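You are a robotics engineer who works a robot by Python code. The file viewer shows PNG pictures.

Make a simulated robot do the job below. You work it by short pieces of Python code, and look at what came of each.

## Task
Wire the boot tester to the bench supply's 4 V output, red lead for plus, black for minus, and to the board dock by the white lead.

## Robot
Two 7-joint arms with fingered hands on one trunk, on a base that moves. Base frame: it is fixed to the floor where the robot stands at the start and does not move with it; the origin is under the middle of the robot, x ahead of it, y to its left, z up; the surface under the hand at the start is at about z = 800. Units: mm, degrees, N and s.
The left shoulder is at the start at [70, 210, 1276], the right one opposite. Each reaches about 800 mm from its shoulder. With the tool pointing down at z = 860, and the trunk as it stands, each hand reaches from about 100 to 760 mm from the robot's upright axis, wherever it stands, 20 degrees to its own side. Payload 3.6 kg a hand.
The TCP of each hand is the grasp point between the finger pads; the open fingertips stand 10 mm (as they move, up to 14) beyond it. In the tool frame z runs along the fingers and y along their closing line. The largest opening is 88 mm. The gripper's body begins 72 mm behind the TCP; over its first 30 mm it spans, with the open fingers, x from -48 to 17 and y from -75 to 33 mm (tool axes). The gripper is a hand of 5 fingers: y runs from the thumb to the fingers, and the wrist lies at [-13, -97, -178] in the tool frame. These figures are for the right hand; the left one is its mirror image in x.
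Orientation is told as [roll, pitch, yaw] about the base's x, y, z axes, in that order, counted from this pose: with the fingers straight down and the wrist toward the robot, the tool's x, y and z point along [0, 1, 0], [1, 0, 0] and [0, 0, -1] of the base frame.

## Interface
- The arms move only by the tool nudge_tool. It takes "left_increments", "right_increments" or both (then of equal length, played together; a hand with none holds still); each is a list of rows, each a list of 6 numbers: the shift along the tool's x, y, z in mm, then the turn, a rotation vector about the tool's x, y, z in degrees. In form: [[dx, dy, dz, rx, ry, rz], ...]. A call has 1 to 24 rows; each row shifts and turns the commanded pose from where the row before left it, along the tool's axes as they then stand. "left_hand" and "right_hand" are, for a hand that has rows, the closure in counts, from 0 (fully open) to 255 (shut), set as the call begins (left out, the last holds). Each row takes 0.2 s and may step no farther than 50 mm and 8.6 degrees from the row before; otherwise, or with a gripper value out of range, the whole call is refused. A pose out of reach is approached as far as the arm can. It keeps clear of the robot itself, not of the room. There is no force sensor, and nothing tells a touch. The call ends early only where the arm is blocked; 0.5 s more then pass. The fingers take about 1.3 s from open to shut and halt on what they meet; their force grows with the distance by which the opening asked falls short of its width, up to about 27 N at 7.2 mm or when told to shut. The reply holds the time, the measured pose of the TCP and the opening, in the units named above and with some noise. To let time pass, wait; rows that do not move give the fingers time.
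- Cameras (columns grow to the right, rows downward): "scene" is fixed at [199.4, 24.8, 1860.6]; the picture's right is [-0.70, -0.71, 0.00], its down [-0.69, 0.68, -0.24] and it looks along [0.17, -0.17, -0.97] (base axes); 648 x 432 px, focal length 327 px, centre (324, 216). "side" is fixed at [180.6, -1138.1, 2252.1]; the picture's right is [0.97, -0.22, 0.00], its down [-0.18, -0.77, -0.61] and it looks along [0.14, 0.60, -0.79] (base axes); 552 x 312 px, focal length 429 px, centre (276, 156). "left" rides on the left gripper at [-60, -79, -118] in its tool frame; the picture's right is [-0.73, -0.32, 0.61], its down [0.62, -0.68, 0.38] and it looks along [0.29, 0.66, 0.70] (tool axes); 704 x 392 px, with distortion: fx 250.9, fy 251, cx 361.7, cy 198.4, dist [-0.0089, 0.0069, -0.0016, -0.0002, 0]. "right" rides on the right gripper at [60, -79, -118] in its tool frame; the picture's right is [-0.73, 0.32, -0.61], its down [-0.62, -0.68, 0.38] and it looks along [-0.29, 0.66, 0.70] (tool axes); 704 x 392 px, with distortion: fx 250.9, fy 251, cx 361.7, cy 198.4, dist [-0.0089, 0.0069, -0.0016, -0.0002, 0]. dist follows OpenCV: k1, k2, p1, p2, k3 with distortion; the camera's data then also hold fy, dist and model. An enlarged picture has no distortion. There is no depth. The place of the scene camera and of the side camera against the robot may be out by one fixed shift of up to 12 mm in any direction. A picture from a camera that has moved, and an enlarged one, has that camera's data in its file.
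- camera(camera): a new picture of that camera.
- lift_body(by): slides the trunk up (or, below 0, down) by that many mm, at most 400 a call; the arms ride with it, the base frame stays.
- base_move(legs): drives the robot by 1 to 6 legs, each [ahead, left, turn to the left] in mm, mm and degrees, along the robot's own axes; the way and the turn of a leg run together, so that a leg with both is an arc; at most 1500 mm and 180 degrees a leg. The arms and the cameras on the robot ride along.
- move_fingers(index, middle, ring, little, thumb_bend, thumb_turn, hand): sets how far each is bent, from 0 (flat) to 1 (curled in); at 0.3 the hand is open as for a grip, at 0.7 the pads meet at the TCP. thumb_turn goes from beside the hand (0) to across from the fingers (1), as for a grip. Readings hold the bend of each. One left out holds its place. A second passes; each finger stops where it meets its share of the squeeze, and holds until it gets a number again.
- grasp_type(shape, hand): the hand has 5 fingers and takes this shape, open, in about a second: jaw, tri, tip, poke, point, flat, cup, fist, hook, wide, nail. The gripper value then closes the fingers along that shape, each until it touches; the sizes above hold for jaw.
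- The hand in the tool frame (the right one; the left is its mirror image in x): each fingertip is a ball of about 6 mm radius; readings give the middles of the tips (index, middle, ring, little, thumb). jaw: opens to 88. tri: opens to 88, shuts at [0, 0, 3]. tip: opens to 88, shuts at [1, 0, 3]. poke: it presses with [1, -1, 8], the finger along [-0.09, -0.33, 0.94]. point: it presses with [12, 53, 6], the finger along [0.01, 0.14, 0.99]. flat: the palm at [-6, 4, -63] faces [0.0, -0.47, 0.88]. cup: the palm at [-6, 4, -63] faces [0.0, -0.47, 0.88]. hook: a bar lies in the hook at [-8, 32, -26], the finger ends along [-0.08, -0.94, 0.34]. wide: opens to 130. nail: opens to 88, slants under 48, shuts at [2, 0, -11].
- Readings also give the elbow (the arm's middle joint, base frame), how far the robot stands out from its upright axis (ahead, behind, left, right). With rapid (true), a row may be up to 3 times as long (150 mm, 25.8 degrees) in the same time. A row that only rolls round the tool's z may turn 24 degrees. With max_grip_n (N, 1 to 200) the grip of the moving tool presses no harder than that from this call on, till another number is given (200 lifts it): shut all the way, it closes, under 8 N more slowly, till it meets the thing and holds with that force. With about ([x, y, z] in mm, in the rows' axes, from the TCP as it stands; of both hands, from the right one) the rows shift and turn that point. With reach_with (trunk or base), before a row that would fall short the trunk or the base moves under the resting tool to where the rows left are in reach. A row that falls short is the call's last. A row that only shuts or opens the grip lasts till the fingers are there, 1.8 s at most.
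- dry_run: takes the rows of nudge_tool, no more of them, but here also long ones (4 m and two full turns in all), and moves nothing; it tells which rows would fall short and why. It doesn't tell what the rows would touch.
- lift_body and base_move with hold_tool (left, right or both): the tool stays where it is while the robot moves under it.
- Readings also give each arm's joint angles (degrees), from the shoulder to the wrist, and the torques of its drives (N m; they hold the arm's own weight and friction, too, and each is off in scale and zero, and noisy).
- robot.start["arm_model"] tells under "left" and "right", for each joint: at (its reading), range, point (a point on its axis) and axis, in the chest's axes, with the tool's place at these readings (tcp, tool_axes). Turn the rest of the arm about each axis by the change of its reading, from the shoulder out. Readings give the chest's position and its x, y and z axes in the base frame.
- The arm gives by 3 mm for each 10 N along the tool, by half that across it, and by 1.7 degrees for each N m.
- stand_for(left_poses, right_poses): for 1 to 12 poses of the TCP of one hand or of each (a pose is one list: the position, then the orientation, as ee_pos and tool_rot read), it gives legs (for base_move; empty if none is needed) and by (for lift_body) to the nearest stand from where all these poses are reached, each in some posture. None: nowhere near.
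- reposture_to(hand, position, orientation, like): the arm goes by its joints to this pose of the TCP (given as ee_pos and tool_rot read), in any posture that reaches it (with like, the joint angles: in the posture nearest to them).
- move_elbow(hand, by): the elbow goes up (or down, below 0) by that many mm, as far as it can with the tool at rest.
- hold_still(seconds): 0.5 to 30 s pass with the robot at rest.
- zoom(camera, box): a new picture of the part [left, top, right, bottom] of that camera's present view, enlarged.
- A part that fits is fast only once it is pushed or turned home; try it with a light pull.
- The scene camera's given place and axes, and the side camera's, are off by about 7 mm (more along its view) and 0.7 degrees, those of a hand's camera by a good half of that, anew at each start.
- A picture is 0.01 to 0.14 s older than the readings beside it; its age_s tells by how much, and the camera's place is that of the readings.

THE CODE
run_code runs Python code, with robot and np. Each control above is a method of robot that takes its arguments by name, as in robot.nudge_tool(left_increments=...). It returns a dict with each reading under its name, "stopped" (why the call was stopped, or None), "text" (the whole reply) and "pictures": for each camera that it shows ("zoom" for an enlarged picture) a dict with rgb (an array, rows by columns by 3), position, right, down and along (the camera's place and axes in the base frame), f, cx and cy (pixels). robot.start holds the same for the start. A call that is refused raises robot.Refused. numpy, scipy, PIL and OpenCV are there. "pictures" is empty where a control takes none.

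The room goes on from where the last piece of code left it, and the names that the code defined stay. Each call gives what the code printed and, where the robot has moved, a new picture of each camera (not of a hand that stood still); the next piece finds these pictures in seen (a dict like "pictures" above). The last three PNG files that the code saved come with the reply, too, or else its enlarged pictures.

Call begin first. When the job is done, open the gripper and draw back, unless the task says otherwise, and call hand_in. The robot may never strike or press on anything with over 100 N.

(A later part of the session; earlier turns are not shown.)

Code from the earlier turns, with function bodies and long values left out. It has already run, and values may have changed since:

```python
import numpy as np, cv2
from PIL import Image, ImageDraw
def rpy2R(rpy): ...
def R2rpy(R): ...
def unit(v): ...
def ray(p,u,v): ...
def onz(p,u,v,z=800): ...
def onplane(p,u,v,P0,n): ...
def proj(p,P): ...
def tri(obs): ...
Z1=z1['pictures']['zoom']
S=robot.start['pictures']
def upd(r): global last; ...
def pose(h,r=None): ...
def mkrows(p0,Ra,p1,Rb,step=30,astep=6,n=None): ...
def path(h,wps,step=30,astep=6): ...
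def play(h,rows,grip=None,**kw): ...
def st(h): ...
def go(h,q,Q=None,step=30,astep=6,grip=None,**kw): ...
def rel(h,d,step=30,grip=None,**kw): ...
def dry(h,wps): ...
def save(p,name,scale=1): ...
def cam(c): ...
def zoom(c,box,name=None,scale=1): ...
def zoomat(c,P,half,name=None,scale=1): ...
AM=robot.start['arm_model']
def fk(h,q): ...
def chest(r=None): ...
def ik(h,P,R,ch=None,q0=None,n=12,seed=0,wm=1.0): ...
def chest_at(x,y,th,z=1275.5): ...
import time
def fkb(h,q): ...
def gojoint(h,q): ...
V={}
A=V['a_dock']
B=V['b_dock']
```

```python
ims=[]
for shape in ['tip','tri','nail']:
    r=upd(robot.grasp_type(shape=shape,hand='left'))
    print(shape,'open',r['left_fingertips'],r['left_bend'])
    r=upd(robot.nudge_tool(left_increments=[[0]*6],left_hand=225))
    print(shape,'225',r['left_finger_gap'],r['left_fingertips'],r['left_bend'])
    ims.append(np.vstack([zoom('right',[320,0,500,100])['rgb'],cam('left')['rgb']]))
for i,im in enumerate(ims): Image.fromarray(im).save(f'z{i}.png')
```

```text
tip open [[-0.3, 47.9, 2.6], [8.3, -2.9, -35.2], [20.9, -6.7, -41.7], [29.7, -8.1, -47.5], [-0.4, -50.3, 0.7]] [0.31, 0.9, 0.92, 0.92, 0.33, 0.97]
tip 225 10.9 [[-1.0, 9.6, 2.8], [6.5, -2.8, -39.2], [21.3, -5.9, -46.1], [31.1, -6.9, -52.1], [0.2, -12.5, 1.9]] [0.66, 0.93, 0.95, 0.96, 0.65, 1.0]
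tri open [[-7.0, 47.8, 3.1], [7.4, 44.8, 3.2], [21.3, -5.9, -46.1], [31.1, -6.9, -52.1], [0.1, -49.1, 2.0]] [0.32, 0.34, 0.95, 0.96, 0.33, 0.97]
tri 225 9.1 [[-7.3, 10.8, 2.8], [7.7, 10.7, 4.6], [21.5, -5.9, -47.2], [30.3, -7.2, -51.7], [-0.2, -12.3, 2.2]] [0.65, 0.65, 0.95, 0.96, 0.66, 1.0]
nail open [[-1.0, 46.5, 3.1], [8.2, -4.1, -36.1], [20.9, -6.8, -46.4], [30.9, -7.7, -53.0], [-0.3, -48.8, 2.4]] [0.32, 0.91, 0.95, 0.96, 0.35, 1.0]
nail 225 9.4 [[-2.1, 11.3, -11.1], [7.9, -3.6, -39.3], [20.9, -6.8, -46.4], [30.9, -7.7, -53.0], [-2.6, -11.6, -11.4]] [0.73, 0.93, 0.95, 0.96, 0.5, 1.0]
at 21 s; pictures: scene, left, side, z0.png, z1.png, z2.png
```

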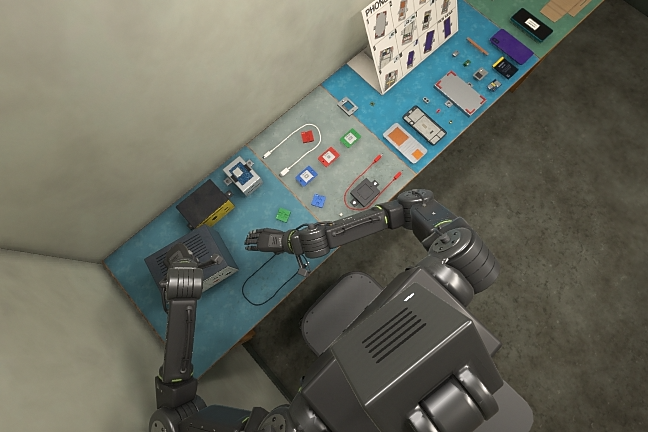

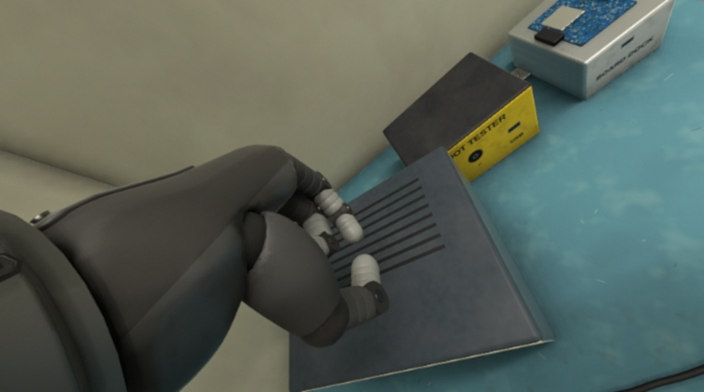

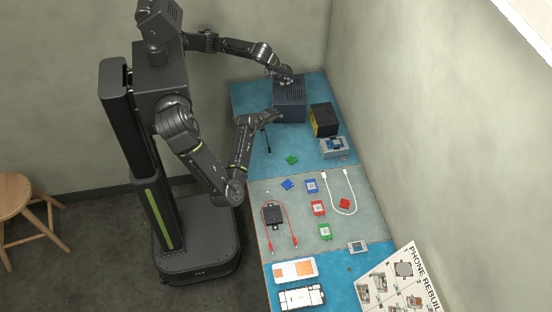

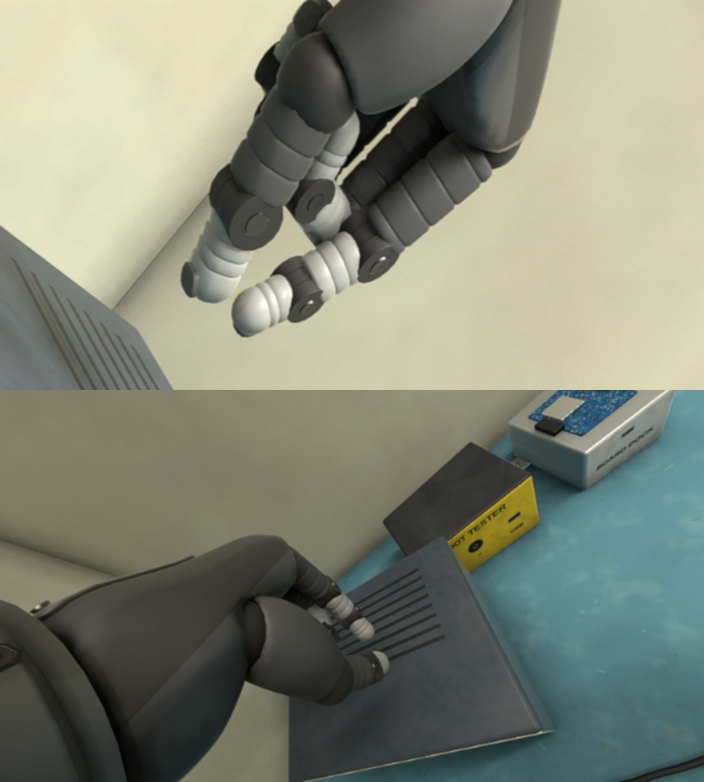

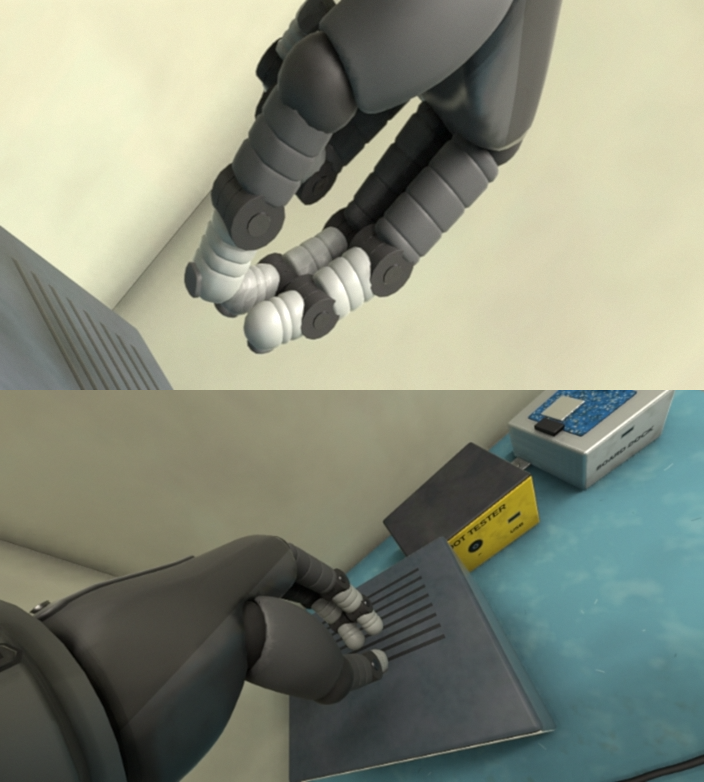

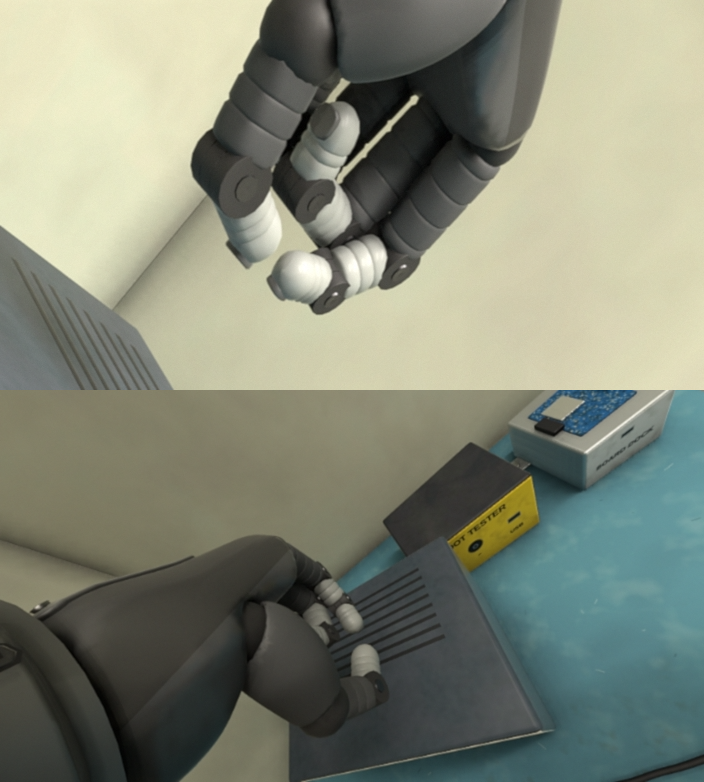

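```python
r=upd(robot.grasp_type(shape='tri',hand='left'))
r=go('right',[390,110,890],[0,-15,35])
V['d']=cam('right')
V['d_sup']=zoomat('right',[465,200,850],150,'z0')
r=go('right',[420,-40,860],[0,0,20])
V['e']=cam('right')
V['e_A']=zoomat('right',[401,5,805],60,'z1')
V['e_B']=zoomat('right',[310,10,805],70,'z2')
```

```text
right pos [390.2, 110.7, 892.1] rot [0.1, -14.6, 35.0] gap 87.8 q [17.1, 11.5, -64.9, 109.6, -8.8, -62.9, 37.9] elb [171.7, -245.1, 987.4] t 23.6
right pos [421.0, -40.0, 860.6] rot [0.2, -0.2, 20.1] gap 87.8 q [16.8, 26.8, -53.4, 114.4, 6.4, -71.9, 40.2] elb [168.5, -327.3, 1005.5] t 25.3
at 25 s; pictures: scene, right, left, side, z0.png, z1.png, z2.png
```

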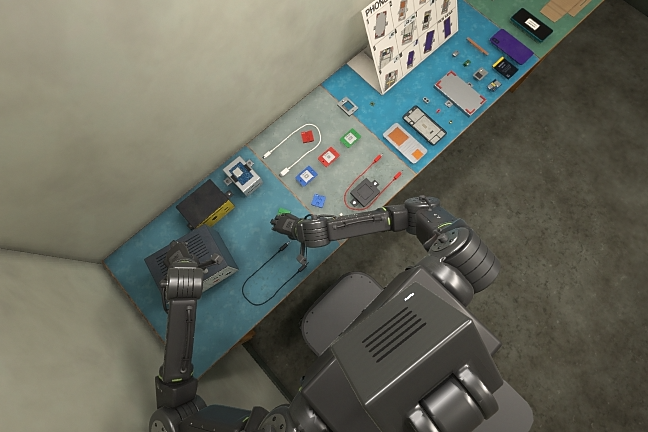

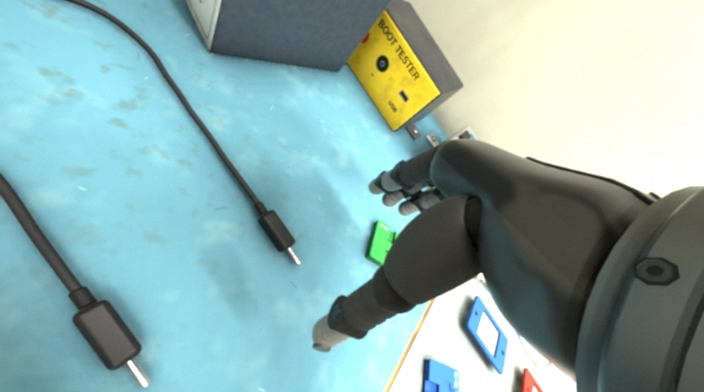

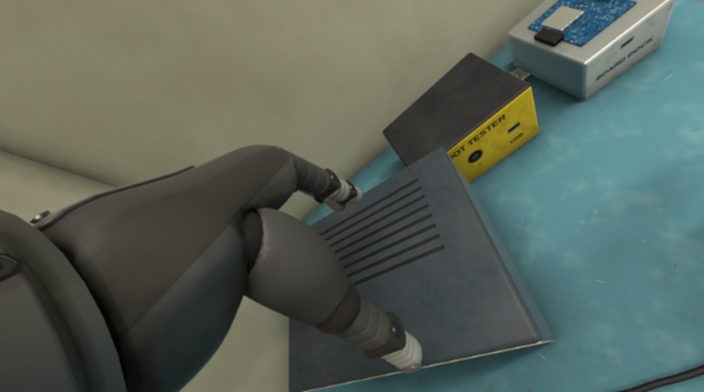

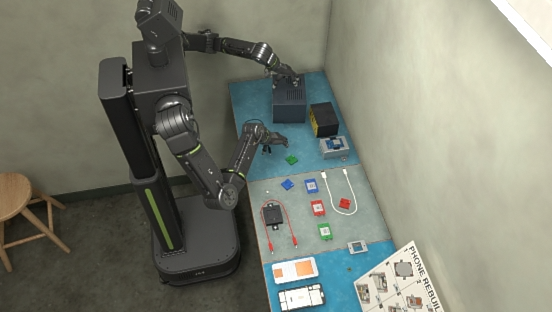

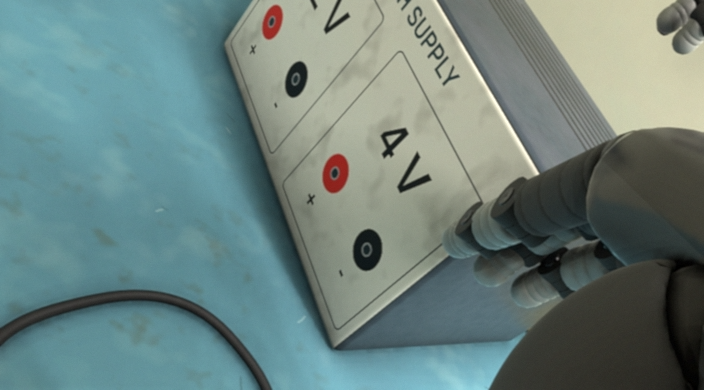

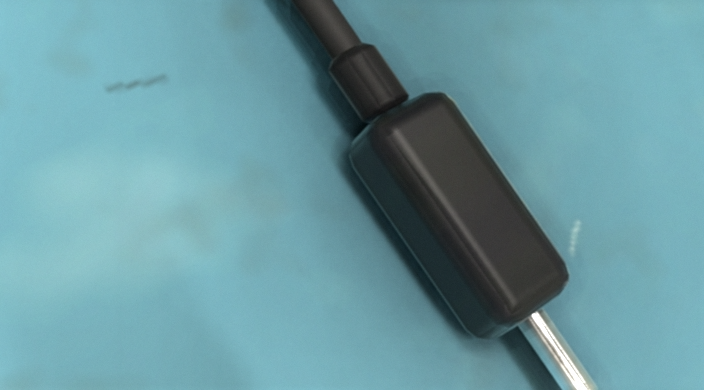

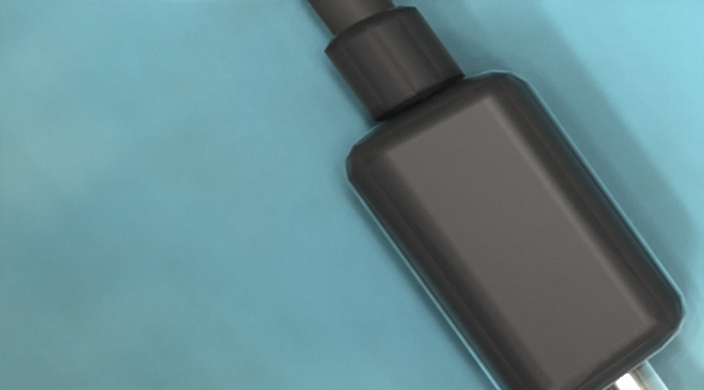

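```python
h4=r'''
def projN(p,P):
    q=P-p['position'];z=q@p['along'];x=q@p['right']/z;y=q@p['down']/z
    if 'dist' in p and p['dist'] is not None and np.any(p['dist']):
        k1,k2,p1,p2,k3=p['dist']; r2=x*x+y*y; s=1+k1*r2+k2*r2**2+k3*r2**3
        x,y=x*s+2*p1*x*y+p2*(r2+2*x*x), y*s+p1*(r2+2*y*y)+2*p2*x*y
    u=p['cx']+p['f']*x;v=p['cy']+p.get('fy',p['f'])*y
    u=np.where(z>0,u,-1e4)
    return u,v
def rect(p,O,ea,eb,ra,rb,s=8,grid=10,gamma=1.0):
    # picture's right = ea, up = eb ; coordinates (a,b) about O
    a=np.arange(ra[0],ra[1],1/s);b=np.arange(rb[1],rb[0],-1/s)
    P=np.array(O,float)+a[None,:,None]*np.array(ea,float)+b[:,None,None]*np.array(eb,float)
    u,v=projN(p,P)
    im=cv2.remap(p['rgb'],(u-.5).astype(np.float32),(v-.5).astype(np.float32),cv2.INTER_CUBIC)
    if gamma!=1: im=(255*(im/255.)**gamma).astype(np.uint8)
    im=Image.fromarray(im);d=ImageDraw.Draw(im,'RGBA')
    for x in np.arange(np.ceil(ra[0]/grid)*grid,ra[1],grid):
        X=(x-ra[0])*s;d.line([X,0,X,im.height],fill=(255,255,0,70));d.text((X+2,1),'%g'%x,fill=(255,0,255,255))
    for y in np.arange(np.ceil(rb[0]/grid)*grid,rb[1],grid):
        Y=(rb[1]-y)*s;d.line([0,Y,im.width,Y],fill=(255,255,0,70));d.text((1,Y-11),'%g'%y,fill=(255,0,255,255))
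    return np.array(im)
def top(p,z,xr,yr,s=8,grid=10,gamma=1.0): return rect(p,[0,0,z],[1,0,0],[0,1,0],xr,yr,s,grid,gamma)
def show(ims,name,axis=1):
    if not isinstance(ims,list): ims=[ims]
    ims=[i['rgb'] if isinstance(i,dict) else i for i in ims]
    o=1-axis;m=max(i.shape[o] for i in ims)
    ims=[np.pad(i,[(0,m-i.shape[0] if axis==1 else 4),(0,4 if axis==1 else m-i.shape[1]),(0,0)]) for i in ims]
    Image.fromarray(np.concatenate(ims,axis)).save(name+'.png')
'''
open('h4.py','w').write(h4); exec(h4)
A=V['c_sup'];B=V['d_sup']
for n,a,b in [('4V+',(246.5,245.5),(335,173.5)),('4V-',(259,297),(367,249.5)),('12V+',(222,146),(272,21.5)),('12V-',(231.5,183),(296,79)),('bot front right',(235,376),(334,348)),('bot front left',(195,170),(224,44))]:
    print(n,tri([(A,*a),(B,*b)]))
print('top fr',tri([(A,361,226),(V['sidez'],81,181)]),'top fl',tri([(A,278,28),(V['sidez'],80,43)]))
print('top br',tri([(V['b'],244,10),(V['l0z'],245,272)]))
print('pinA',tri([(V['e'],299,264),(Z1,493,243)]))
show([top(V['e'],808,[380,420],[-35,35],10,5,.7),top(V['e_A'],808,[380,420],[-35,35],10,5,.7),top(V['e'],808,[290,330],[-35,35],10,5,.7)],'z0')
show([top(V['e'],802,[270,760],[-250,350],1.5,50),top(V['d'],802,[270,760],[-250,350],1.5,50)],'z1')
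```

```text
4V+ (array([463.1, 212. , 848.8]), array([0.4, 0.4]))
4V- (array([455.7, 172.5, 848.3]), array([0.5, 0.5]))
12V+ (array([480.3, 306.2, 850.4]), array([0.5, 0.5]))
12V- (array([473.5, 267.8, 849.8]), array([0.3, 0.3]))
bot front right (array([454. , 148. , 807.4]), array([0.6, 0.6]))
bot front left (array([490.1, 334.2, 808.4]), array([1.4, 1.4]))
top fr (array([459.1, 153.3, 923.1]), array([0.9, 0.9])) top fl (array([499. , 345.1, 922.8]), array([2.6, 2.6]))
top br (array([593.5, 116.9, 928.1]), array([1.1, 1.1]))
pinA (array([390.8, -22.7, 846.4]), array([5.5, 5.5]))
at 25 s; pictures: z0.png, z1.png
```

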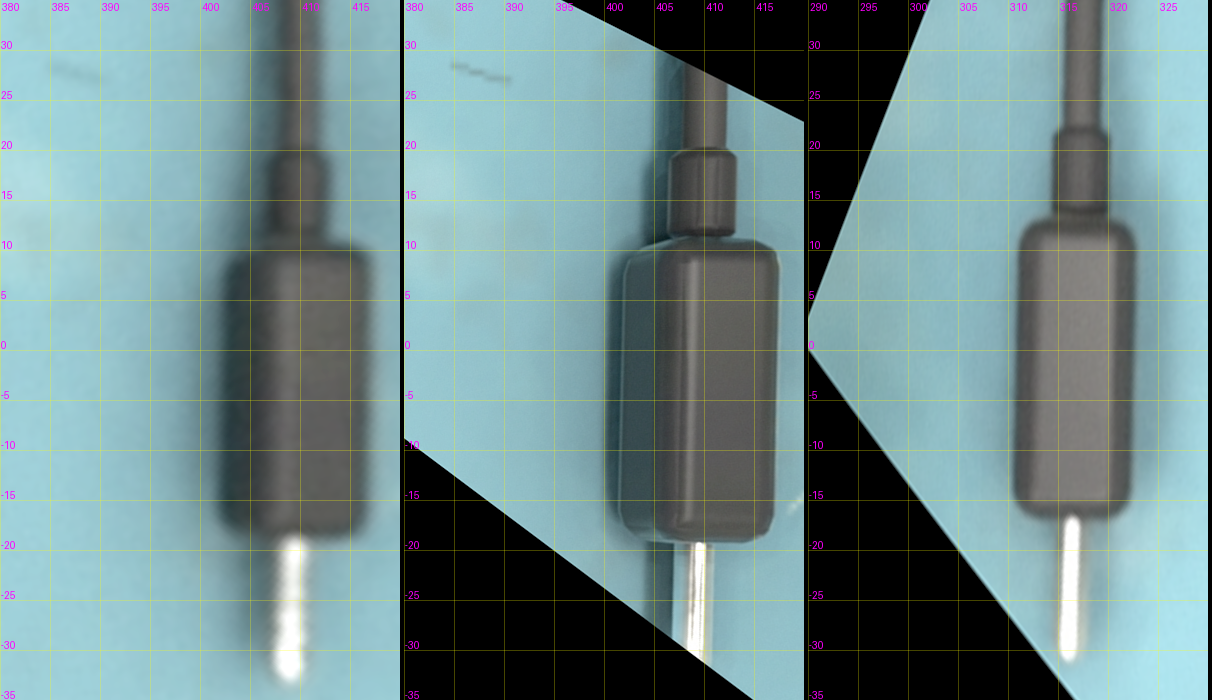

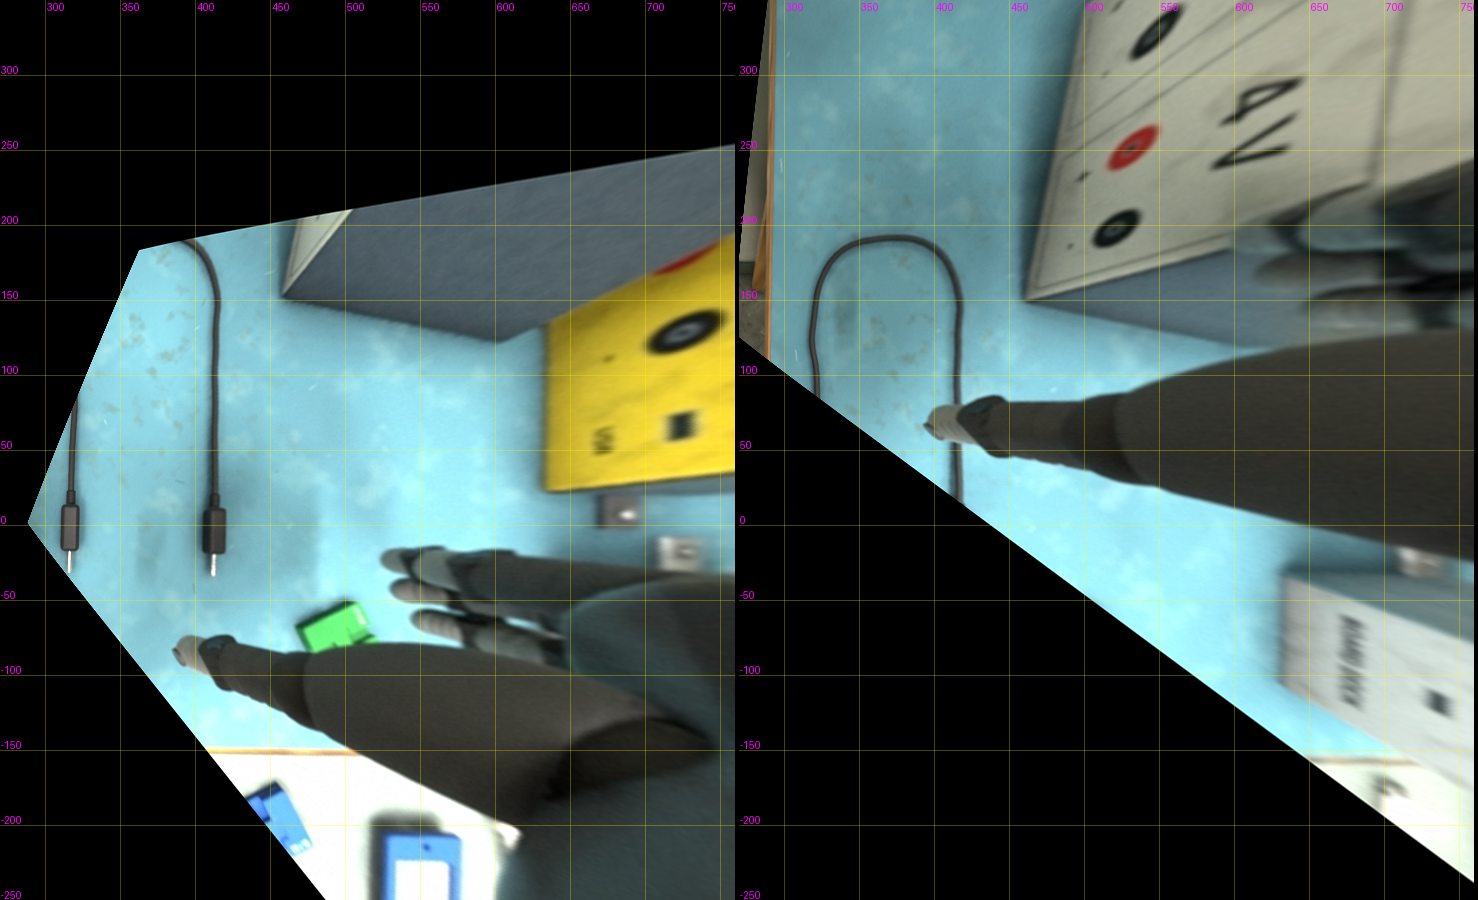

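```python
h5=r'''
def rod(a,t):
    K=np.array([[0,-a[2],a[1]],[a[2],0,-a[0]],[-a[1],a[0],0]]);return np.eye(3)+np.sin(t)*K+(1-np.cos(t))*K@K
_M={h:dict(ax=[unit(a) for a in AM[h]['axis']],pt=np.array(AM[h]['point']),at=np.array(AM[h]['at']),tcp=np.array(AM[h]['tcp']),T=np.array(AM[h]['tool_axes']).T,rg=np.array(AM[h]['range'])) for h in AM}
def fkJ(h,q):
    m=_M[h];R=np.eye(3);t=np.zeros(3);P=np.zeros((7,3));A=np.zeros((7,3));d=np.radians(q-m['at'])
    for i in range(7):
        p=m['pt'][i];P[i]=R@p+t;A[i]=R@m['ax'][i];Ri=rod(m['ax'][i],d[i]);t=R@(p-Ri@p)+t;R=R@Ri
    x=R@m['tcp']+t
    return x,R@m['T'],P,np.vstack([np.cross(A,x-P).T,A.T*200])*np.pi/180
def ikf(h,P,R,ch,q0,it=40):
    c,C=ch;Pc=C.T@(np.array(P)-c);Rc=C.T@R;rg=_M[h]['rg'];q=np.array(q0,float)
    for k in range(it):
        x,Q,pts,J=fkJ(h,q);E=Rc@Q.T
        w=.5*np.array([E[2,1]-E[1,2],E[0,2]-E[2,0],E[1,0]-E[0,1]]);s=np.linalg.norm(w);w=w*(np.arctan2(s,(np.trace(E)-1)/2)/s if s>1e-9 else 1)
        e=np.r_[Pc-x,w*200]
        Jp=J.T@np.linalg.inv(J@J.T+.02*np.eye(6));dq=Jp@e
        if k<it-6:
            g=np.exp(-(q-rg[:,0])/12)-np.exp(-(rg[:,1]-q)/12);g=g/np.abs(g).sum()*8
            dq=dq+(np.eye(7)-Jp@J)@g
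        dq*=min(1,20/np.abs(dq).max());q=np.clip(q+dq,rg[:,0],rg[:,1])
    err=np.linalg.norm(e);m=np.minimum(q-rg[:,0],rg[:,1]-q).min()
    return (m if err<2 else -err),q,C@pts[3]+c
def Rplug(h,az,th=0,roll=0):
    # tool orientation: plug axis (index side) horizontal with azimuth az; hand leans back by th; roll about the plug's axis
    a=np.array([np.cos(np.radians(az)),np.sin(np.radians(az)),0]);dn=rod(a,np.radians(roll))@np.array([0,0,-1.])
    z=np.cos(np.radians(th))*dn+np.sin(np.radians(th))*a;f=np.cos(np.radians(th))*a-np.sin(np.radians(th))*dn
    x=f if h=='right' else -f
    return np.array([x,np.cross(z,x),z]).T
'''
open('h5.py','w').write(h5); exec(h5)
print('legs',onz(S['scene'],376,221,0),onz(S['scene'],382,208,700),onz(S['scene'],248,338,700))
print(R2rpy(Rplug('left',0,8)),R2rpy(Rplug('left',-90,8)),R2rpy(Rplug('right',0,8)))
t=time.time()
tg=[([430,235,846],-20),([610,138,841],0),([610,47,841],0),([410,0,806],-90),([450,50,806],-30)]
res=[]
for bx in [0,100]:
  for by in [-300,-150,0]:
    for th in [0,25,50]:
      for bz in [1275,1400]:
        ch=chest_at(bx,by,th,bz);o=[ikf('left',P,Rplug('left',az,8),ch,[60,30,-70,80,40,-60,0],25) for P,az in tg]
        res.append((min(x[0] for x in o),bx,by,th,bz,[round(x[0]) for x in o],[round(x[2][1]) for x in o]))
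for x in sorted(res,key=lambda x:-x[0])[:14]: print(x)
print(time.time()-t)
```

```text
legs [ 289.4 -490.2    0. ] [ 273.6 -347.9  700. ] [281.  301.9 700. ]
[-8.  0. 90.] [-8.  0.  0.] [  8.   0. -90.]
(np.float64(5.503516696042752), 100, -300, 0, 1400, [35, 16, 6, 53, 20], [176, 38, 1, 147, 101])
(np.float64(-11.140276208947697), 100, -150, 0, 1400, [11, 1, -11, 40, 7], [290, 118, 53, 231, 152])
(np.float64(-14.575079206369812), 100, 0, 0, 1400, [-6, -10, -15, 29, 2], [306, 160, 73, 270, 174])
(np.float64(-18.61501909591952), 0, -300, 0, 1275, [23, 7, -19, 37, 5], [199, 28, -4, 184, 139])
(np.float64(-26.173544525583434), 100, -300, 25, 1275, [15, 4, -26, 36, 3], [178, 31, -12, 164, 97])
(np.float64(-39.564792768965354), 100, -300, 25, 1400, [33, -40, -33, 60, 25], [119, -25, -49, 110, 33])
(np.float64(-44.99249652028742), 0, -150, 0, 1400, [13, -37, -45, 44, 11], [252, 80, 34, 208, 124])
(np.float64(-49.08491238628922), 0, -300, 0, 1400, [36, -49, -38, 63, 24], [141, -7, -44, 124, 64])
(np.float64(-50.08626241615282), 100, -150, 25, 1275, [-34, -42, -50, 23, -5], [279, 94, 30, 245, 64])
(np.float64(-54.698303911815614), 0, -150, 0, 1275, [-10, -42, -55, 25, -45], [318, 111, 43, 267, 137])
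(np.float64(-62.57246944696122), 0, -300, 25, 1275, [17, -63, -53, 44, 8], [144, -42, -83, 146, 65])
(np.float64(-70.58669308083269), 100, -150, 25, 1400, [14, -33, -71, 45, 14], [208, 72, 52, 189, 97])
(np.float64(-82.9342647386365), 0, 0, 0, 1400, [-4, -56, -83, 33, 6], [301, 152, 113, 252, 163])
(np.float64(-86.12340657388513), 100, -300, 0, 1275, [29, -25, -86, 25, 3], [217, 125, 93, 204, 173])
3.4772276878356934
at 25 s; pictures: none, as the robot has not moved
```

```python
t=time.time()
tg=[([430,235,846],-20),([610,138,841],0),([610,47,841],0),([610,-66,838],0),([410,0,806],-90),([450,50,806],-30)]
res=[]
for bx in [0,100,180]:
  for by in [-250,-120,0]:
    for th in [-60,-40,-20,0]:
      for bz in [1275,1340,1400]:
        ch=chest_at(bx,by,th,bz);o=[ikf('left',P,Rplug('left',az,8),ch,[60,30,-70,80,40,-60,0],25) for P,az in tg]
        res.append((round(min(x[0] for x in o)),bx,by,th,bz,[round(x[0]) for x in o],[round(x[2][1]) for x in o]))
for x in sorted(res,key=lambda x:-x[0])[:24]: print(x)
print(time.time()-t)
za=zoom('scene',[330,170,450,250],'z0');zb=zoom('scene',[200,290,320,370],'z1')
```

```text
(6, 0, -250, -20, 1400, [27, 22, 10, 6, 51, 17], [193, 21, -5, -82, 165, 126])
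(-5, 0, -250, -40, 1400, [-5, 27, 12, -5, 10, 12], [141, 45, 29, -30, 113, 104])
(-9, 100, -250, 0, 1400, [27, 10, 2, -9, 50, 14], [220, 70, 23, -57, 182, 123])
(-14, 100, -120, 0, 1400, [7, -3, -12, -14, 38, 5], [305, 128, 61, -44, 241, 156])
(-14, 100, 0, -60, 1400, [1, 11, 10, 7, 9, -14], [321, 134, 82, -2, 230, 212])
(-15, 0, -250, 0, 1340, [21, -6, 10, -15, 48, 8], [219, -7, -43, -116, 190, 126])
(-20, 180, 0, -60, 1400, [-20, 17, 11, 8, 7, 1], [315, 130, 69, -20, 240, 203])
(-23, 0, -120, -20, 1400, [13, 7, 5, -23, 38, 4], [299, 103, 37, -66, 238, 175])
(-24, 180, -250, 0, 1400, [27, 2, -24, -14, 45, 13], [237, 118, 41, -84, 195, 144])
(-25, 180, -120, 0, 1400, [6, -23, -13, -25, 35, 5], [325, 121, 29, -28, 253, 166])
(-32, 180, -250, -20, 1400, [-14, 7, -32, -30, 30, 10], [218, 159, 117, -74, 184, 163])
(-38, 0, -120, -40, 1400, [-2, 7, -15, -38, 32, 4], [255, 144, 92, -13, 215, 186])
(-38, 100, 0, -20, 1400, [-25, -38, -34, -23, 24, 1], [362, 150, 82, 23, 287, 182])
(-38, 180, 0, -20, 1400, [-9, -14, -12, -38, 21, 4], [357, 115, 52, 22, 291, 182])
(-42, 0, 0, -40, 1400, [2, -27, -42, -14, 24, -20], [349, 190, 101, -3, 273, 208])
(-42, 100, -250, -40, 1400, [-42, 12, 8, -41, 8, 5], [157, 101, 84, 31, 117, 122])
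(-44, 0, -120, 0, 1340, [1, 9, -17, -44, 31, -5], [302, 66, 6, -8, 250, 150])
(-45, 100, -120, -20, 1400, [10, -34, -45, -34, 32, 1], [320, 181, 66, -32, 255, 193])
(-46, 100, -250, -20, 1400, [1, 9, -12, -46, 39, 13], [209, 121, 78, -39, 181, 153])
(-48, 0, -250, -40, 1275, [-3, 23, 5, -48, 4, -31], [156, 92, 84, 36, 104, 99])
(-48, 100, -120, 0, 1340, [-5, -47, -29, -48, 27, 0], [338, 106, 13, -28, 271, 142])
(-49, 0, -250, 0, 1400, [28, -41, -37, -49, 56, 19], [184, 22, -16, -74, 157, 88])
(-51, 0, -250, 0, 1275, [15, 0, -39, -51, 34, -9], [243, 63, 17, -67, 218, 161])
(-51, 100, -250, 0, 1340, [22, -13, -51, -31, 35, 4], [249, 109, 32, -101, 214, 162])
12.202714204788208
at 25 s; pictures: z0.png, z1.png
```

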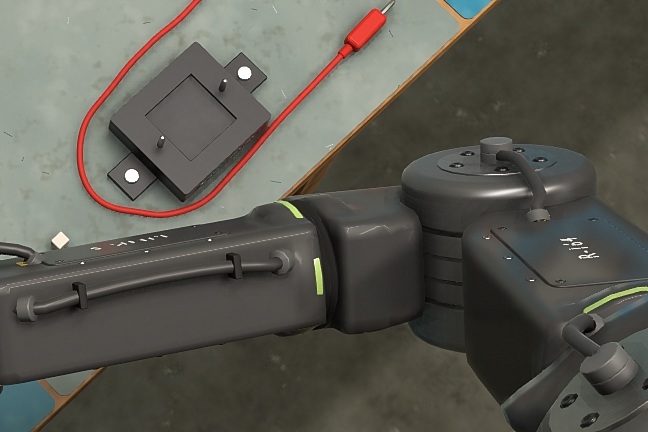

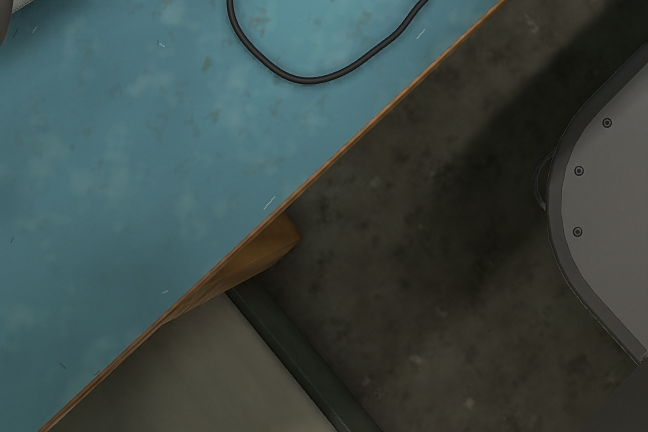

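```python
print(onz(zb,300,240,0),onz(zb,286,212,0))
h6=r'''
def ikf(h,P,R,ch,q0,it=45):
    c,C=ch;Pc=C.T@(np.array(P)-c);Rc=C.T@R;rg=_M[h]['rg'];q=np.array(q0,float)
    for k in range(it):
        x,Q,pts,J=fkJ(h,q);E=Rc@Q.T
        w=.5*np.array([E[2,1]-E[1,2],E[0,2]-E[2,0],E[1,0]-E[0,1]]);s=np.linalg.norm(w);w=w*(np.arctan2(s,(np.trace(E)-1)/2)/s if s>1e-9 else 1)
        e=np.r_[Pc-x,w*200]
        Jp=J.T@np.linalg.inv(J@J.T+.01*np.eye(6));dq=Jp@e
        if 5<k<it-5:
            g=np.exp(-(q-rg[:,0])/8)-np.exp(-(rg[:,1]-q)/8);g=g/np.abs(g).sum()*40
            n=(np.eye(7)-Jp@J)@g;dq=dq+n*min(1,5/np.abs(n).max())
        dq*=min(1,20/np.abs(dq).max());q=q+dq
        q[3]=max(q[3],8)
    err=np.linalg.norm(e);m=np.minimum(q-rg[:,0],rg[:,1]-q).min()
    return (m if err<2 else -100-err),q,C@pts[3]+c
'''
open('h6.py','w').write(h6); exec(h6)
t=time.time()
tg=[([430,235,846],-20),([610,138,841],0),([610,47,841],0),([610,-66,838],0),([410,0,806],-90),([450,50,806],-30)]
res=[]
for bx in [0,80,160]:
  for by in [-300,-170,-50]:
    for th in [-50,-25,0]:
      for bz in [1340,1400]:
        ch=chest_at(bx,by,th,bz);o=[ikf('left',P,Rplug('left',az,8),ch,[70,30,-90,60,70,-70,-30],35) for P,az in tg]
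        res.append((round(min(x[0] for x in o[:3])),bx,by,th,bz,[round(x[0]) for x in o],[round(x[2][1]) for x in o],o[1][1]))
for x in sorted(res,key=lambda x:-x[0])[:24]: print(*x)
print(time.time()-t)
```

```text
[315.2 428.1   0. ] [344.8 420.4   0. ]
20 160 -300 -50 1400 [31, 26, 20, 18, -6, 1] [17, -32, -47, -87, 58, 57] [   8.6   75.8 -113.3   75.9   27.9  -29.6 -146.2]
19 80 -300 0 1400 [35, 28, 19, 13, 55, 22] [168, 36, 12, -60, 148, 82] [  51.8   29.2 -103.7   34.5   47.8  -53.5  132.9]
18 0 -300 -25 1400 [28, 18, 26, 18, 35, 26] [134, -24, -21, -78, 119, 75] [ 37.3  44.5 -84.   20.4  57.4 -44.9 122.3]
17 0 -170 -25 1400 [22, 22, 17, 13, 44, 7] [252, 95, 43, -57, 211, 173] [  49.4   44.5 -105.3   45.7   56.8  -58.7  148.2]
16 160 -300 -50 1340 [24, 24, 16, 15, -5, -12] [22, -15, -21, -52, 61, 76] [  -0.4   88.2 -101.1   90.2   24.6  -33.4 -148.4]
16 160 -170 -50 1400 [16, 19, 18, 13, 16, 10] [135, 73, 36, -45, 166, 138] [  28.3   75.4 -118.1   92.5   36.7  -50.  -153.4]
13 80 -300 0 1340 [31, 20, 13, 9, 40, 11] [201, 87, 50, -25, 179, 155] [  64.6   39.9 -115.4   58.2   51.1  -60.9  141. ]
12 80 -300 -25 1400 [12, 24, 14, 5, 26, 26] [150, 73, 51, -9, 131, 84] [ 14.5  61.8 -61.   60.8  35.  -56.6 143.7]
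12 80 -170 0 1400 [14, 17, 12, -110, 45, 19] [288, 122, 59, -69, 205, 64] [  57.5   20.1 -116.6   45.7   52.6  -64.5  149.3]
11 160 -170 -50 1340 [11, 14, 13, 7, 11, 3] [138, 104, 71, -20, 179, 182] [  25.3   87.6 -109.7  106.1   35.   -55.8 -157.8]
9 160 -300 0 1400 [36, 18, 9, 3, 49, 30] [175, 111, 77, 4, 160, 16] [  47.6   45.9 -100.6   66.    33.9  -62.9  148.6]
8 0 -170 -25 1340 [8, 16, 11, 9, 36, 2] [264, 133, 77, -17, 240, 191] [  62.2   54.5 -115.1   65.2   57.8  -64.7  153.6]
8 80 -170 0 1340 [10, 11, 8, 5, 35, -6] [316, 158, 93, -7, 238, 221] [  70.1   26.8 -125.2   65.1   57.5  -69.6  155.8]
6 160 -300 0 1340 [26, 14, 6, -1, 34, 10] [211, 139, 100, 24, 190, 157] [  62.5   52.8 -114.5   81.3   39.8  -67.3  152.8]
5 0 -50 -25 1400 [5, 16, 13, -139, 37, -1] [340, 141, 59, 20, 237, 196] [  56.4   31.  -116.1   44.1   64.8  -65.3  155.8]
5 80 -50 -50 1400 [12, 5, 6, 3, 25, -2] [197, 120, 63, -23, 250, 210] [  54.5   64.6 -131.5   84.9   58.   -55.9 -166.9]
4 80 -300 -50 1400 [41, 4, 4, 5, -5, 6] [9, -65, -74, -110, 60, 56] [  28.9   70.6 -137.    60.9   56.8  -18.2 -167.9]
4 80 -170 -50 1400 [26, 4, 5, 6, 19, 15] [119, 48, 15, -53, 163, 143] [  44.9   72.6 -132.6   79.5   52.4  -41.7 -168.2]
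4 80 -170 -25 1400 [17, 10, 4, -1, 38, 6] [264, 164, 111, 17, 224, 174] [ 32.1  56.3 -82.3  72.2  37.  -70.7 159. ]
2 80 -50 -50 1340 [7, 2, 6, 6, 18, -16] [219, 162, 96, -3, 275, 221] [  64.4   75.9 -132.2   98.6   54.6  -64.9 -169.6]
2 160 -170 0 1400 [15, 7, 2, 0, 43, 23] [280, 186, 123, 18, 223, 51] [  54.4   33.1 -112.3   72.3   39.6  -74.4  162.8]
2 160 -50 -50 1400 [2, 18, 13, 11, 21, 13] [180, 138, 70, -26, 249, 154] [  44.6   66.2 -124.    97.7   46.7  -63.4 -153. ]
1 0 -50 -25 1340 [1, 10, 8, 2, 27, -5] [354, 175, 98, -28, 263, 199] [  68.8   39.4 -123.8   64.1   66.4  -70.5  162.2]
0 0 -300 -25 1340 [0, 28, 19, 12, 31, 19] [137, 44, 20, -42, 140, 124] [  50.4   62.4 -103.1   52.5   58.1  -52.6  137.4]
8.27604365348816
at 25 s; pictures: none, as the robot has not moved
```

```python
np.set_printoptions(precision=2)
for h in ['right','left']:
    for i in range(4):
        r=robot.camera(camera=h);p=r['pictures'][h]
        if h+'_ee_pos' in r:
            P,R=pose(h,r)
        else: P,R=pose(h)
        print(h,P,R2rpy(R),p['position'],R.T@(p['position']-P),100*R.T@p['along'],100*R.T@p['right'])
print(list(r.keys()))
```

```text
right [421.  -40.  860.6] [ 0.2 -0.2 20.1] [324.1 -12.  977.8] [  60.    -80.97 -117.27] [-29.1   65.8   69.46] [-72.53  32.17 -60.86]
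right [421.  -40.  860.6] [ 0.2 -0.2 20.1] [324.1 -12.  977.8] [  60.    -80.97 -117.27] [-29.1   65.8   69.46] [-72.53  32.17 -60.86]
right [421.  -40.  860.6] [ 0.2 -0.2 20.1] [324.1 -12.  977.8] [  60.    -80.97 -117.27] [-29.1   65.8   69.46] [-72.53  32.17 -60.86]
right [421.  -40.  860.6] [ 0.2 -0.2 20.1] [324.1 -12.  977.8] [  60.    -80.97 -117.27] [-29.1   65.8   69.46] [-72.53  32.17 -60.86]
left [525.1 192.7 984.5] [ 0.   0.1 -0.1] [ 445.3  132.2 1102.6] [ -60.64  -79.9  -117.96] [28.98 65.68 69.62] [-72.7  -32.21  60.65]
left [525.1 192.7 984.5] [ 0.   0.1 -0.1] [ 445.3  132.2 1102.6] [ -60.64  -79.9  -117.96] [28.98 65.68 69.62] [-72.7  -32.21  60.65]
left [525.1 192.7 984.5] [ 0.   0.1 -0.1] [ 445.3  132.2 1102.6] [ -60.64  -79.9  -117.96] [28.98 65.68 69.62] [-72.7  -32.21  60.65]
left [525.1 192.7 984.5] [ 0.   0.1 -0.1] [ 445.3  132.2 1102.6] [ -60.64  -79.9  -117.96] [28.98 65.68 69.62] [-72.7  -32.21  60.65]
['stopped', 'text', 'taken', 'pictures']
at 25 s; pictures: none, as the robot has not moved
```

```python
for i in range(6):
    r=upd(robot.hold_still(seconds=0.5))
    for h in ['right','left']:
        p=cam(h);P,R=pose(h,r)
        print(h,P,R2rpy(R),p['position'],R.T@(p['position']-P),100*p['along'],r[h+'_joint angles'][:4],r['robot x, y, heading'])
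```

```text
right [421.2 -39.9 860.7] [ 0.1 -0.2 20.1] [324.2 -11.6 977.8] [  60.12  -80.96 -117.28] [ 71.98  -4.51 -69.27] [16.8, 26.8, -53.4, 114.3] [-0.1, 2.1, -0.2]
left [525.1 192.9 984.4] [ 0.   0.1 -0.1] [ 445.4  132.3 1102.5] [ -60.74  -79.8  -117.96] [ 65.59  28.89 -69.74] [36.6, 44.2, -44.3, 114.4] [-0.1, 2.1, -0.2]
right [421.1 -39.7 860.7] [ 0.1 -0.2 20.1] [324.2 -11.5 977.8] [  59.99  -80.9  -117.28] [ 72.    -4.49 -69.26] [16.8, 26.7, -53.4, 114.3] [-0.1, 2.1, -0.2]
left [525.1 192.9 984.4] [ 0.   0.1 -0.1] [ 445.3  132.3 1102.5] [ -60.74  -79.9  -117.96] [ 65.59  28.87 -69.74] [36.6, 44.2, -44.3, 114.4] [-0.1, 2.1, -0.2]
right [421.1 -39.7 860.7] [ 0.1 -0.2 20.1] [324.1 -11.5 977.8] [  60.02  -80.99 -117.28] [ 72.    -4.49 -69.26] [16.8, 26.7, -53.4, 114.3] [-0.1, 2.1, -0.2]
left [525.1 192.9 984.4] [ 0.   0.1 -0.1] [ 445.3  132.4 1102.5] [ -60.64  -79.9  -117.96] [ 65.59  28.88 -69.74] [36.6, 44.2, -44.3, 114.4] [-0.1, 2.1, -0.2]
right [421.1 -39.8 860.7] [ 0.1 -0.2 20.1] [324.2 -11.5 977.8] [  60.08  -80.86 -117.28] [ 72.    -4.5  -69.26] [16.8, 26.7, -53.4, 114.3] [-0.1, 2.1, -0.2]
left [525.1 192.9 984.4] [ 0.   0.1 -0.1] [ 445.3  132.4 1102.5] [ -60.64  -79.9  -117.96] [ 65.59  28.88 -69.74] [36.6, 44.2, -44.3, 114.4] [-0.1, 2.1, -0.2]
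right [421.1 -39.7 860.7] [ 0.1 -0.2 20.1] [324.2 -11.5 977.8] [  59.99  -80.9  -117.28] [ 72.    -4.49 -69.26] [16.8, 26.7, -53.4, 114.3] [-0.1, 2.1, -0.2]
left [525.1 192.9 984.4] [ 0.   0.1 -0.1] [ 445.3  132.4 1102.5] [ -60.64  -79.9  -117.96] [ 65.59  28.88 -69.74] [36.6, 44.2, -44.3, 114.4] [-0.1, 2.1, -0.2]
right [421.1 -39.7 860.7] [ 0.1 -0.2 20.1] [324.1 -11.5 977.8] [  60.02  -80.99 -117.28] [ 72.    -4.49 -69.26] [16.8, 26.7, -53.4, 114.3] [-0.1, 2.1, -0.2]
left [525.1 192.9 984.4] [ 0.   0.1 -0.1] [ 445.3  132.4 1102.5] [ -60.64  -79.9  -117.96] [ 65.59  28.88 -69.74] [36.6, 44.2, -44.3, 114.4] [-0.1, 2.1, -0.2]
at 28 s; pictures: scene, side
```

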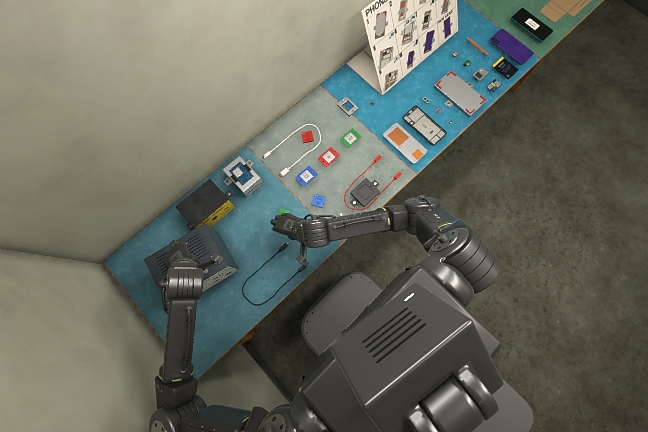

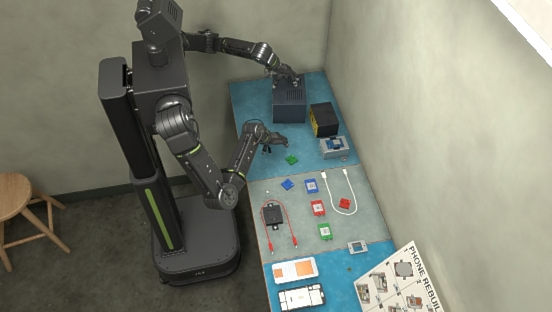

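```python
h7=r'''
def rawrect(p,O,ea,eb,r,s):
    a=(np.arange(2*r*s)+.5)/s-r
    P=np.array(O,float)+a[None,:,None]*ea-a[:,None,None]*eb
    u,v=projN(p,P)
    return cv2.remap(p['rgb'],(u-.5).astype(np.float32),(v-.5).astype(np.float32),cv2.INTER_LINEAR,borderMode=cv2.BORDER_REPLICATE),a
def zoomP(c,P,mm,base=None):
    # zoom of about +-mm round the point P
    b=base or cam(c);d=(np.array(P)-b['position'])@b['along']
    u,v=proj(b,P);H,W=b['rgb'].shape[:2]
    if d<=0 or not(8<u<W-8 and 8<v<H-8): return None
    x=np.hypot(u-b['cx'],v-b['cy'])/b['f']
    hv=max(mm*b['f']/d*np.sqrt(1+x*x),H/12);hv=min(hv,H/2);half=hv*W/H
    u=min(max(u,half),W-half);v=min(max(v,hv),H-hv)
    return zoom(c,[u-half,v-hv,u+half,v+hv])
def blob(p,P,az,kind,r=18,s=8):
    # kind: disc (black or red ring) or slot ; face normal has azimuth az+180
    ea=np.array([np.sin(np.radians(az)),-np.cos(np.radians(az)),0]);eb=np.array([0,0,1.])
    im,a=rawrect(p,P,ea,eb,r,s);g=cv2.GaussianBlur(im,(0,0),1).astype(float)[:,:,1]
    bg=np.percentile(g,65);lo=np.percentile(g,2 if kind=='slot' else 8)
    m=(g<(bg+lo)/2).astype(np.uint8);m=cv2.morphologyEx(m,cv2.MORPH_OPEN,np.ones((5,5),np.uint8))
    cs,_=cv2.findContours(m,cv2.RETR_EXTERNAL,cv2.CHAIN_APPROX_NONE);best=None
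    for c in cs:
        M=cv2.moments(c);A=M['m00']/s/s
        if A<20: continue
        x,y,w,h=cv2.boundingRect(c)
        if x<=0 or y<=0 or x+w>=len(a) or y+h>=len(a): continue
        if kind=='disc' and not(.72<M['m00']/(w*h)<.85 and .85<w/h<1.18 and A>120): continue
        if kind=='slot' and not(M['m00']/(w*h)>.72 and w/h>1.7 and A<110): continue
        cx,cy=M['m10']/M['m00'],M['m01']/M['m00'];d=np.hypot(cx-r*s,cy-r*s)
        if best is None or d<best[0]: best=(d,cx,cy,w/s,h/s,c)
    im=im.copy()
    if best is None: return None,im,None
    _,cx,cy,w,h,c=best;cv2.drawContours(im,[c],-1,(0,255,0),1);cv2.circle(im,(int(cx),int(cy)),2,(255,0,255),-1)
    return np.array(P)+((cx+.5)/s-r)*ea-((cy+.5)/s-r)*eb,im,(w,h)
LM={'T-':([630.4,95,842],0,'disc'),'T+':([631,138.3,841.5],0,'disc'),'Tu':([629.5,47,842.5],0,'slot'),'Du':([628.5,-66,838],0,'slot'),
    'S4+':([463.1,212,848],-11.3,'disc'),'S4-':([455.7,172.5,848],-11.3,'disc'),'S12+':([480.3,306.2,849],-11.3,'disc'),'S12-':([473.5,267.8,849],-11.3,'disc')}
OBS=[];NP=[0]
def survey(c,names):
    b=cam(c);ims=[];NP[0]+=1
    for n in names:
        P,az,kind=LM[n];nn=np.array([np.cos(np.radians(az)),np.sin(np.radians(az)),0])
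        if unit(np.array(P)-b['position'])@nn<.25: continue
        z=zoomP(c,P,22,b)
        if z is None: continue
        X,im,wh=blob(z,P,az,kind)
        cv2.putText(im,n,(4,20),0,.7,(255,0,255),2);ims.append(cv2.resize(im,(144,144),interpolation=cv2.INTER_AREA))
        if X is not None:
            OBS.append(dict(c=c,k=NP[0],n=n,p={k:v for k,v in z.items() if k!='rgb'},uv=proj(z,X),tool=pose(c) if c in('left','right') else None));print('  ',n,X,wh)
    return np.hstack(ims) if ims else np.zeros((10,10,3),np.uint8)
'''
open('h7.py','w').write(h7); exec(h7)
rows=[survey('right',list(LM))]
for P,rpy in [([540,-110,890],[0,-22,15]),([560,-170,880],[-20,-10,25]),([500,-60,930],[15,-30,5]),([480,-130,870],[10,-15,-20])]:
    go('right',P,rpy);rows.append(survey('right',list(LM)))
show(rows,'z0',0)
```

```text
T- [630.4   95.57 843.58] (18.125, 18.125)
   Tu [629.5   48.1  843.49] (13.5, 6.0)
right pos [540.3, -110.9, 890.4] rot [0.0, -21.5, 15.0] gap 87.8 q [17.2, 32.1, -43.3, 104.6, -1.1, -45.2, 43.4] elb [169.3, -356.4, 1021.2] t 29.9
   T- [630.4   97.3  840.12] (18.25, 18.5)
   T+ [631.   140.29 840.11] (18.25, 18.5)
   Tu [629.5   49.2  840.05] (13.75, 6.125)
   Du [628.5  -66.75 839.75] (10.0, 3.75)
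right pos [558.9, -172.0, 877.8] rot [-20.0, -10.3, 24.7] gap 87.8 q [27.0, 36.5, -50.8, 100.0, 3.9, -54.6, 29.1] elb [200.5, -373.1, 1054.2] t 31.1
   Du [628.5  -63.97 840.83] (9.875, 3.875)
right pos [498.3, -58.9, 930.1] rot [14.7, -30.0, 5.1] gap 87.8 q [5.8, 26.3, -38.8, 114.9, -15.1, -42.6, 55.9] elb [119.8, -330.5, 997.7] t 33.0
   T- [630.4   95.59 840.56] (18.125, 18.375)
   Tu [629.5   47.69 840.37] (13.75, 6.0)
   Du [628.5  -67.98 839.64] (10.0, 3.875)
right pos [481.4, -129.5, 869.3] rot [10.3, -15.1, -20.0] gap 87.8 q [0.3, 18.4, -32.0, 112.0, -23.5, -65.3, 63.8] elb [96.1, -291.6, 979.5] t 34.9
   Tu [629.5   48.86 841.05] (13.625, 5.875)
   Du [628.5  -66.44 840.6 ] (9.875, 3.875)
at 35 s; pictures: scene, right, side, z0.png
```

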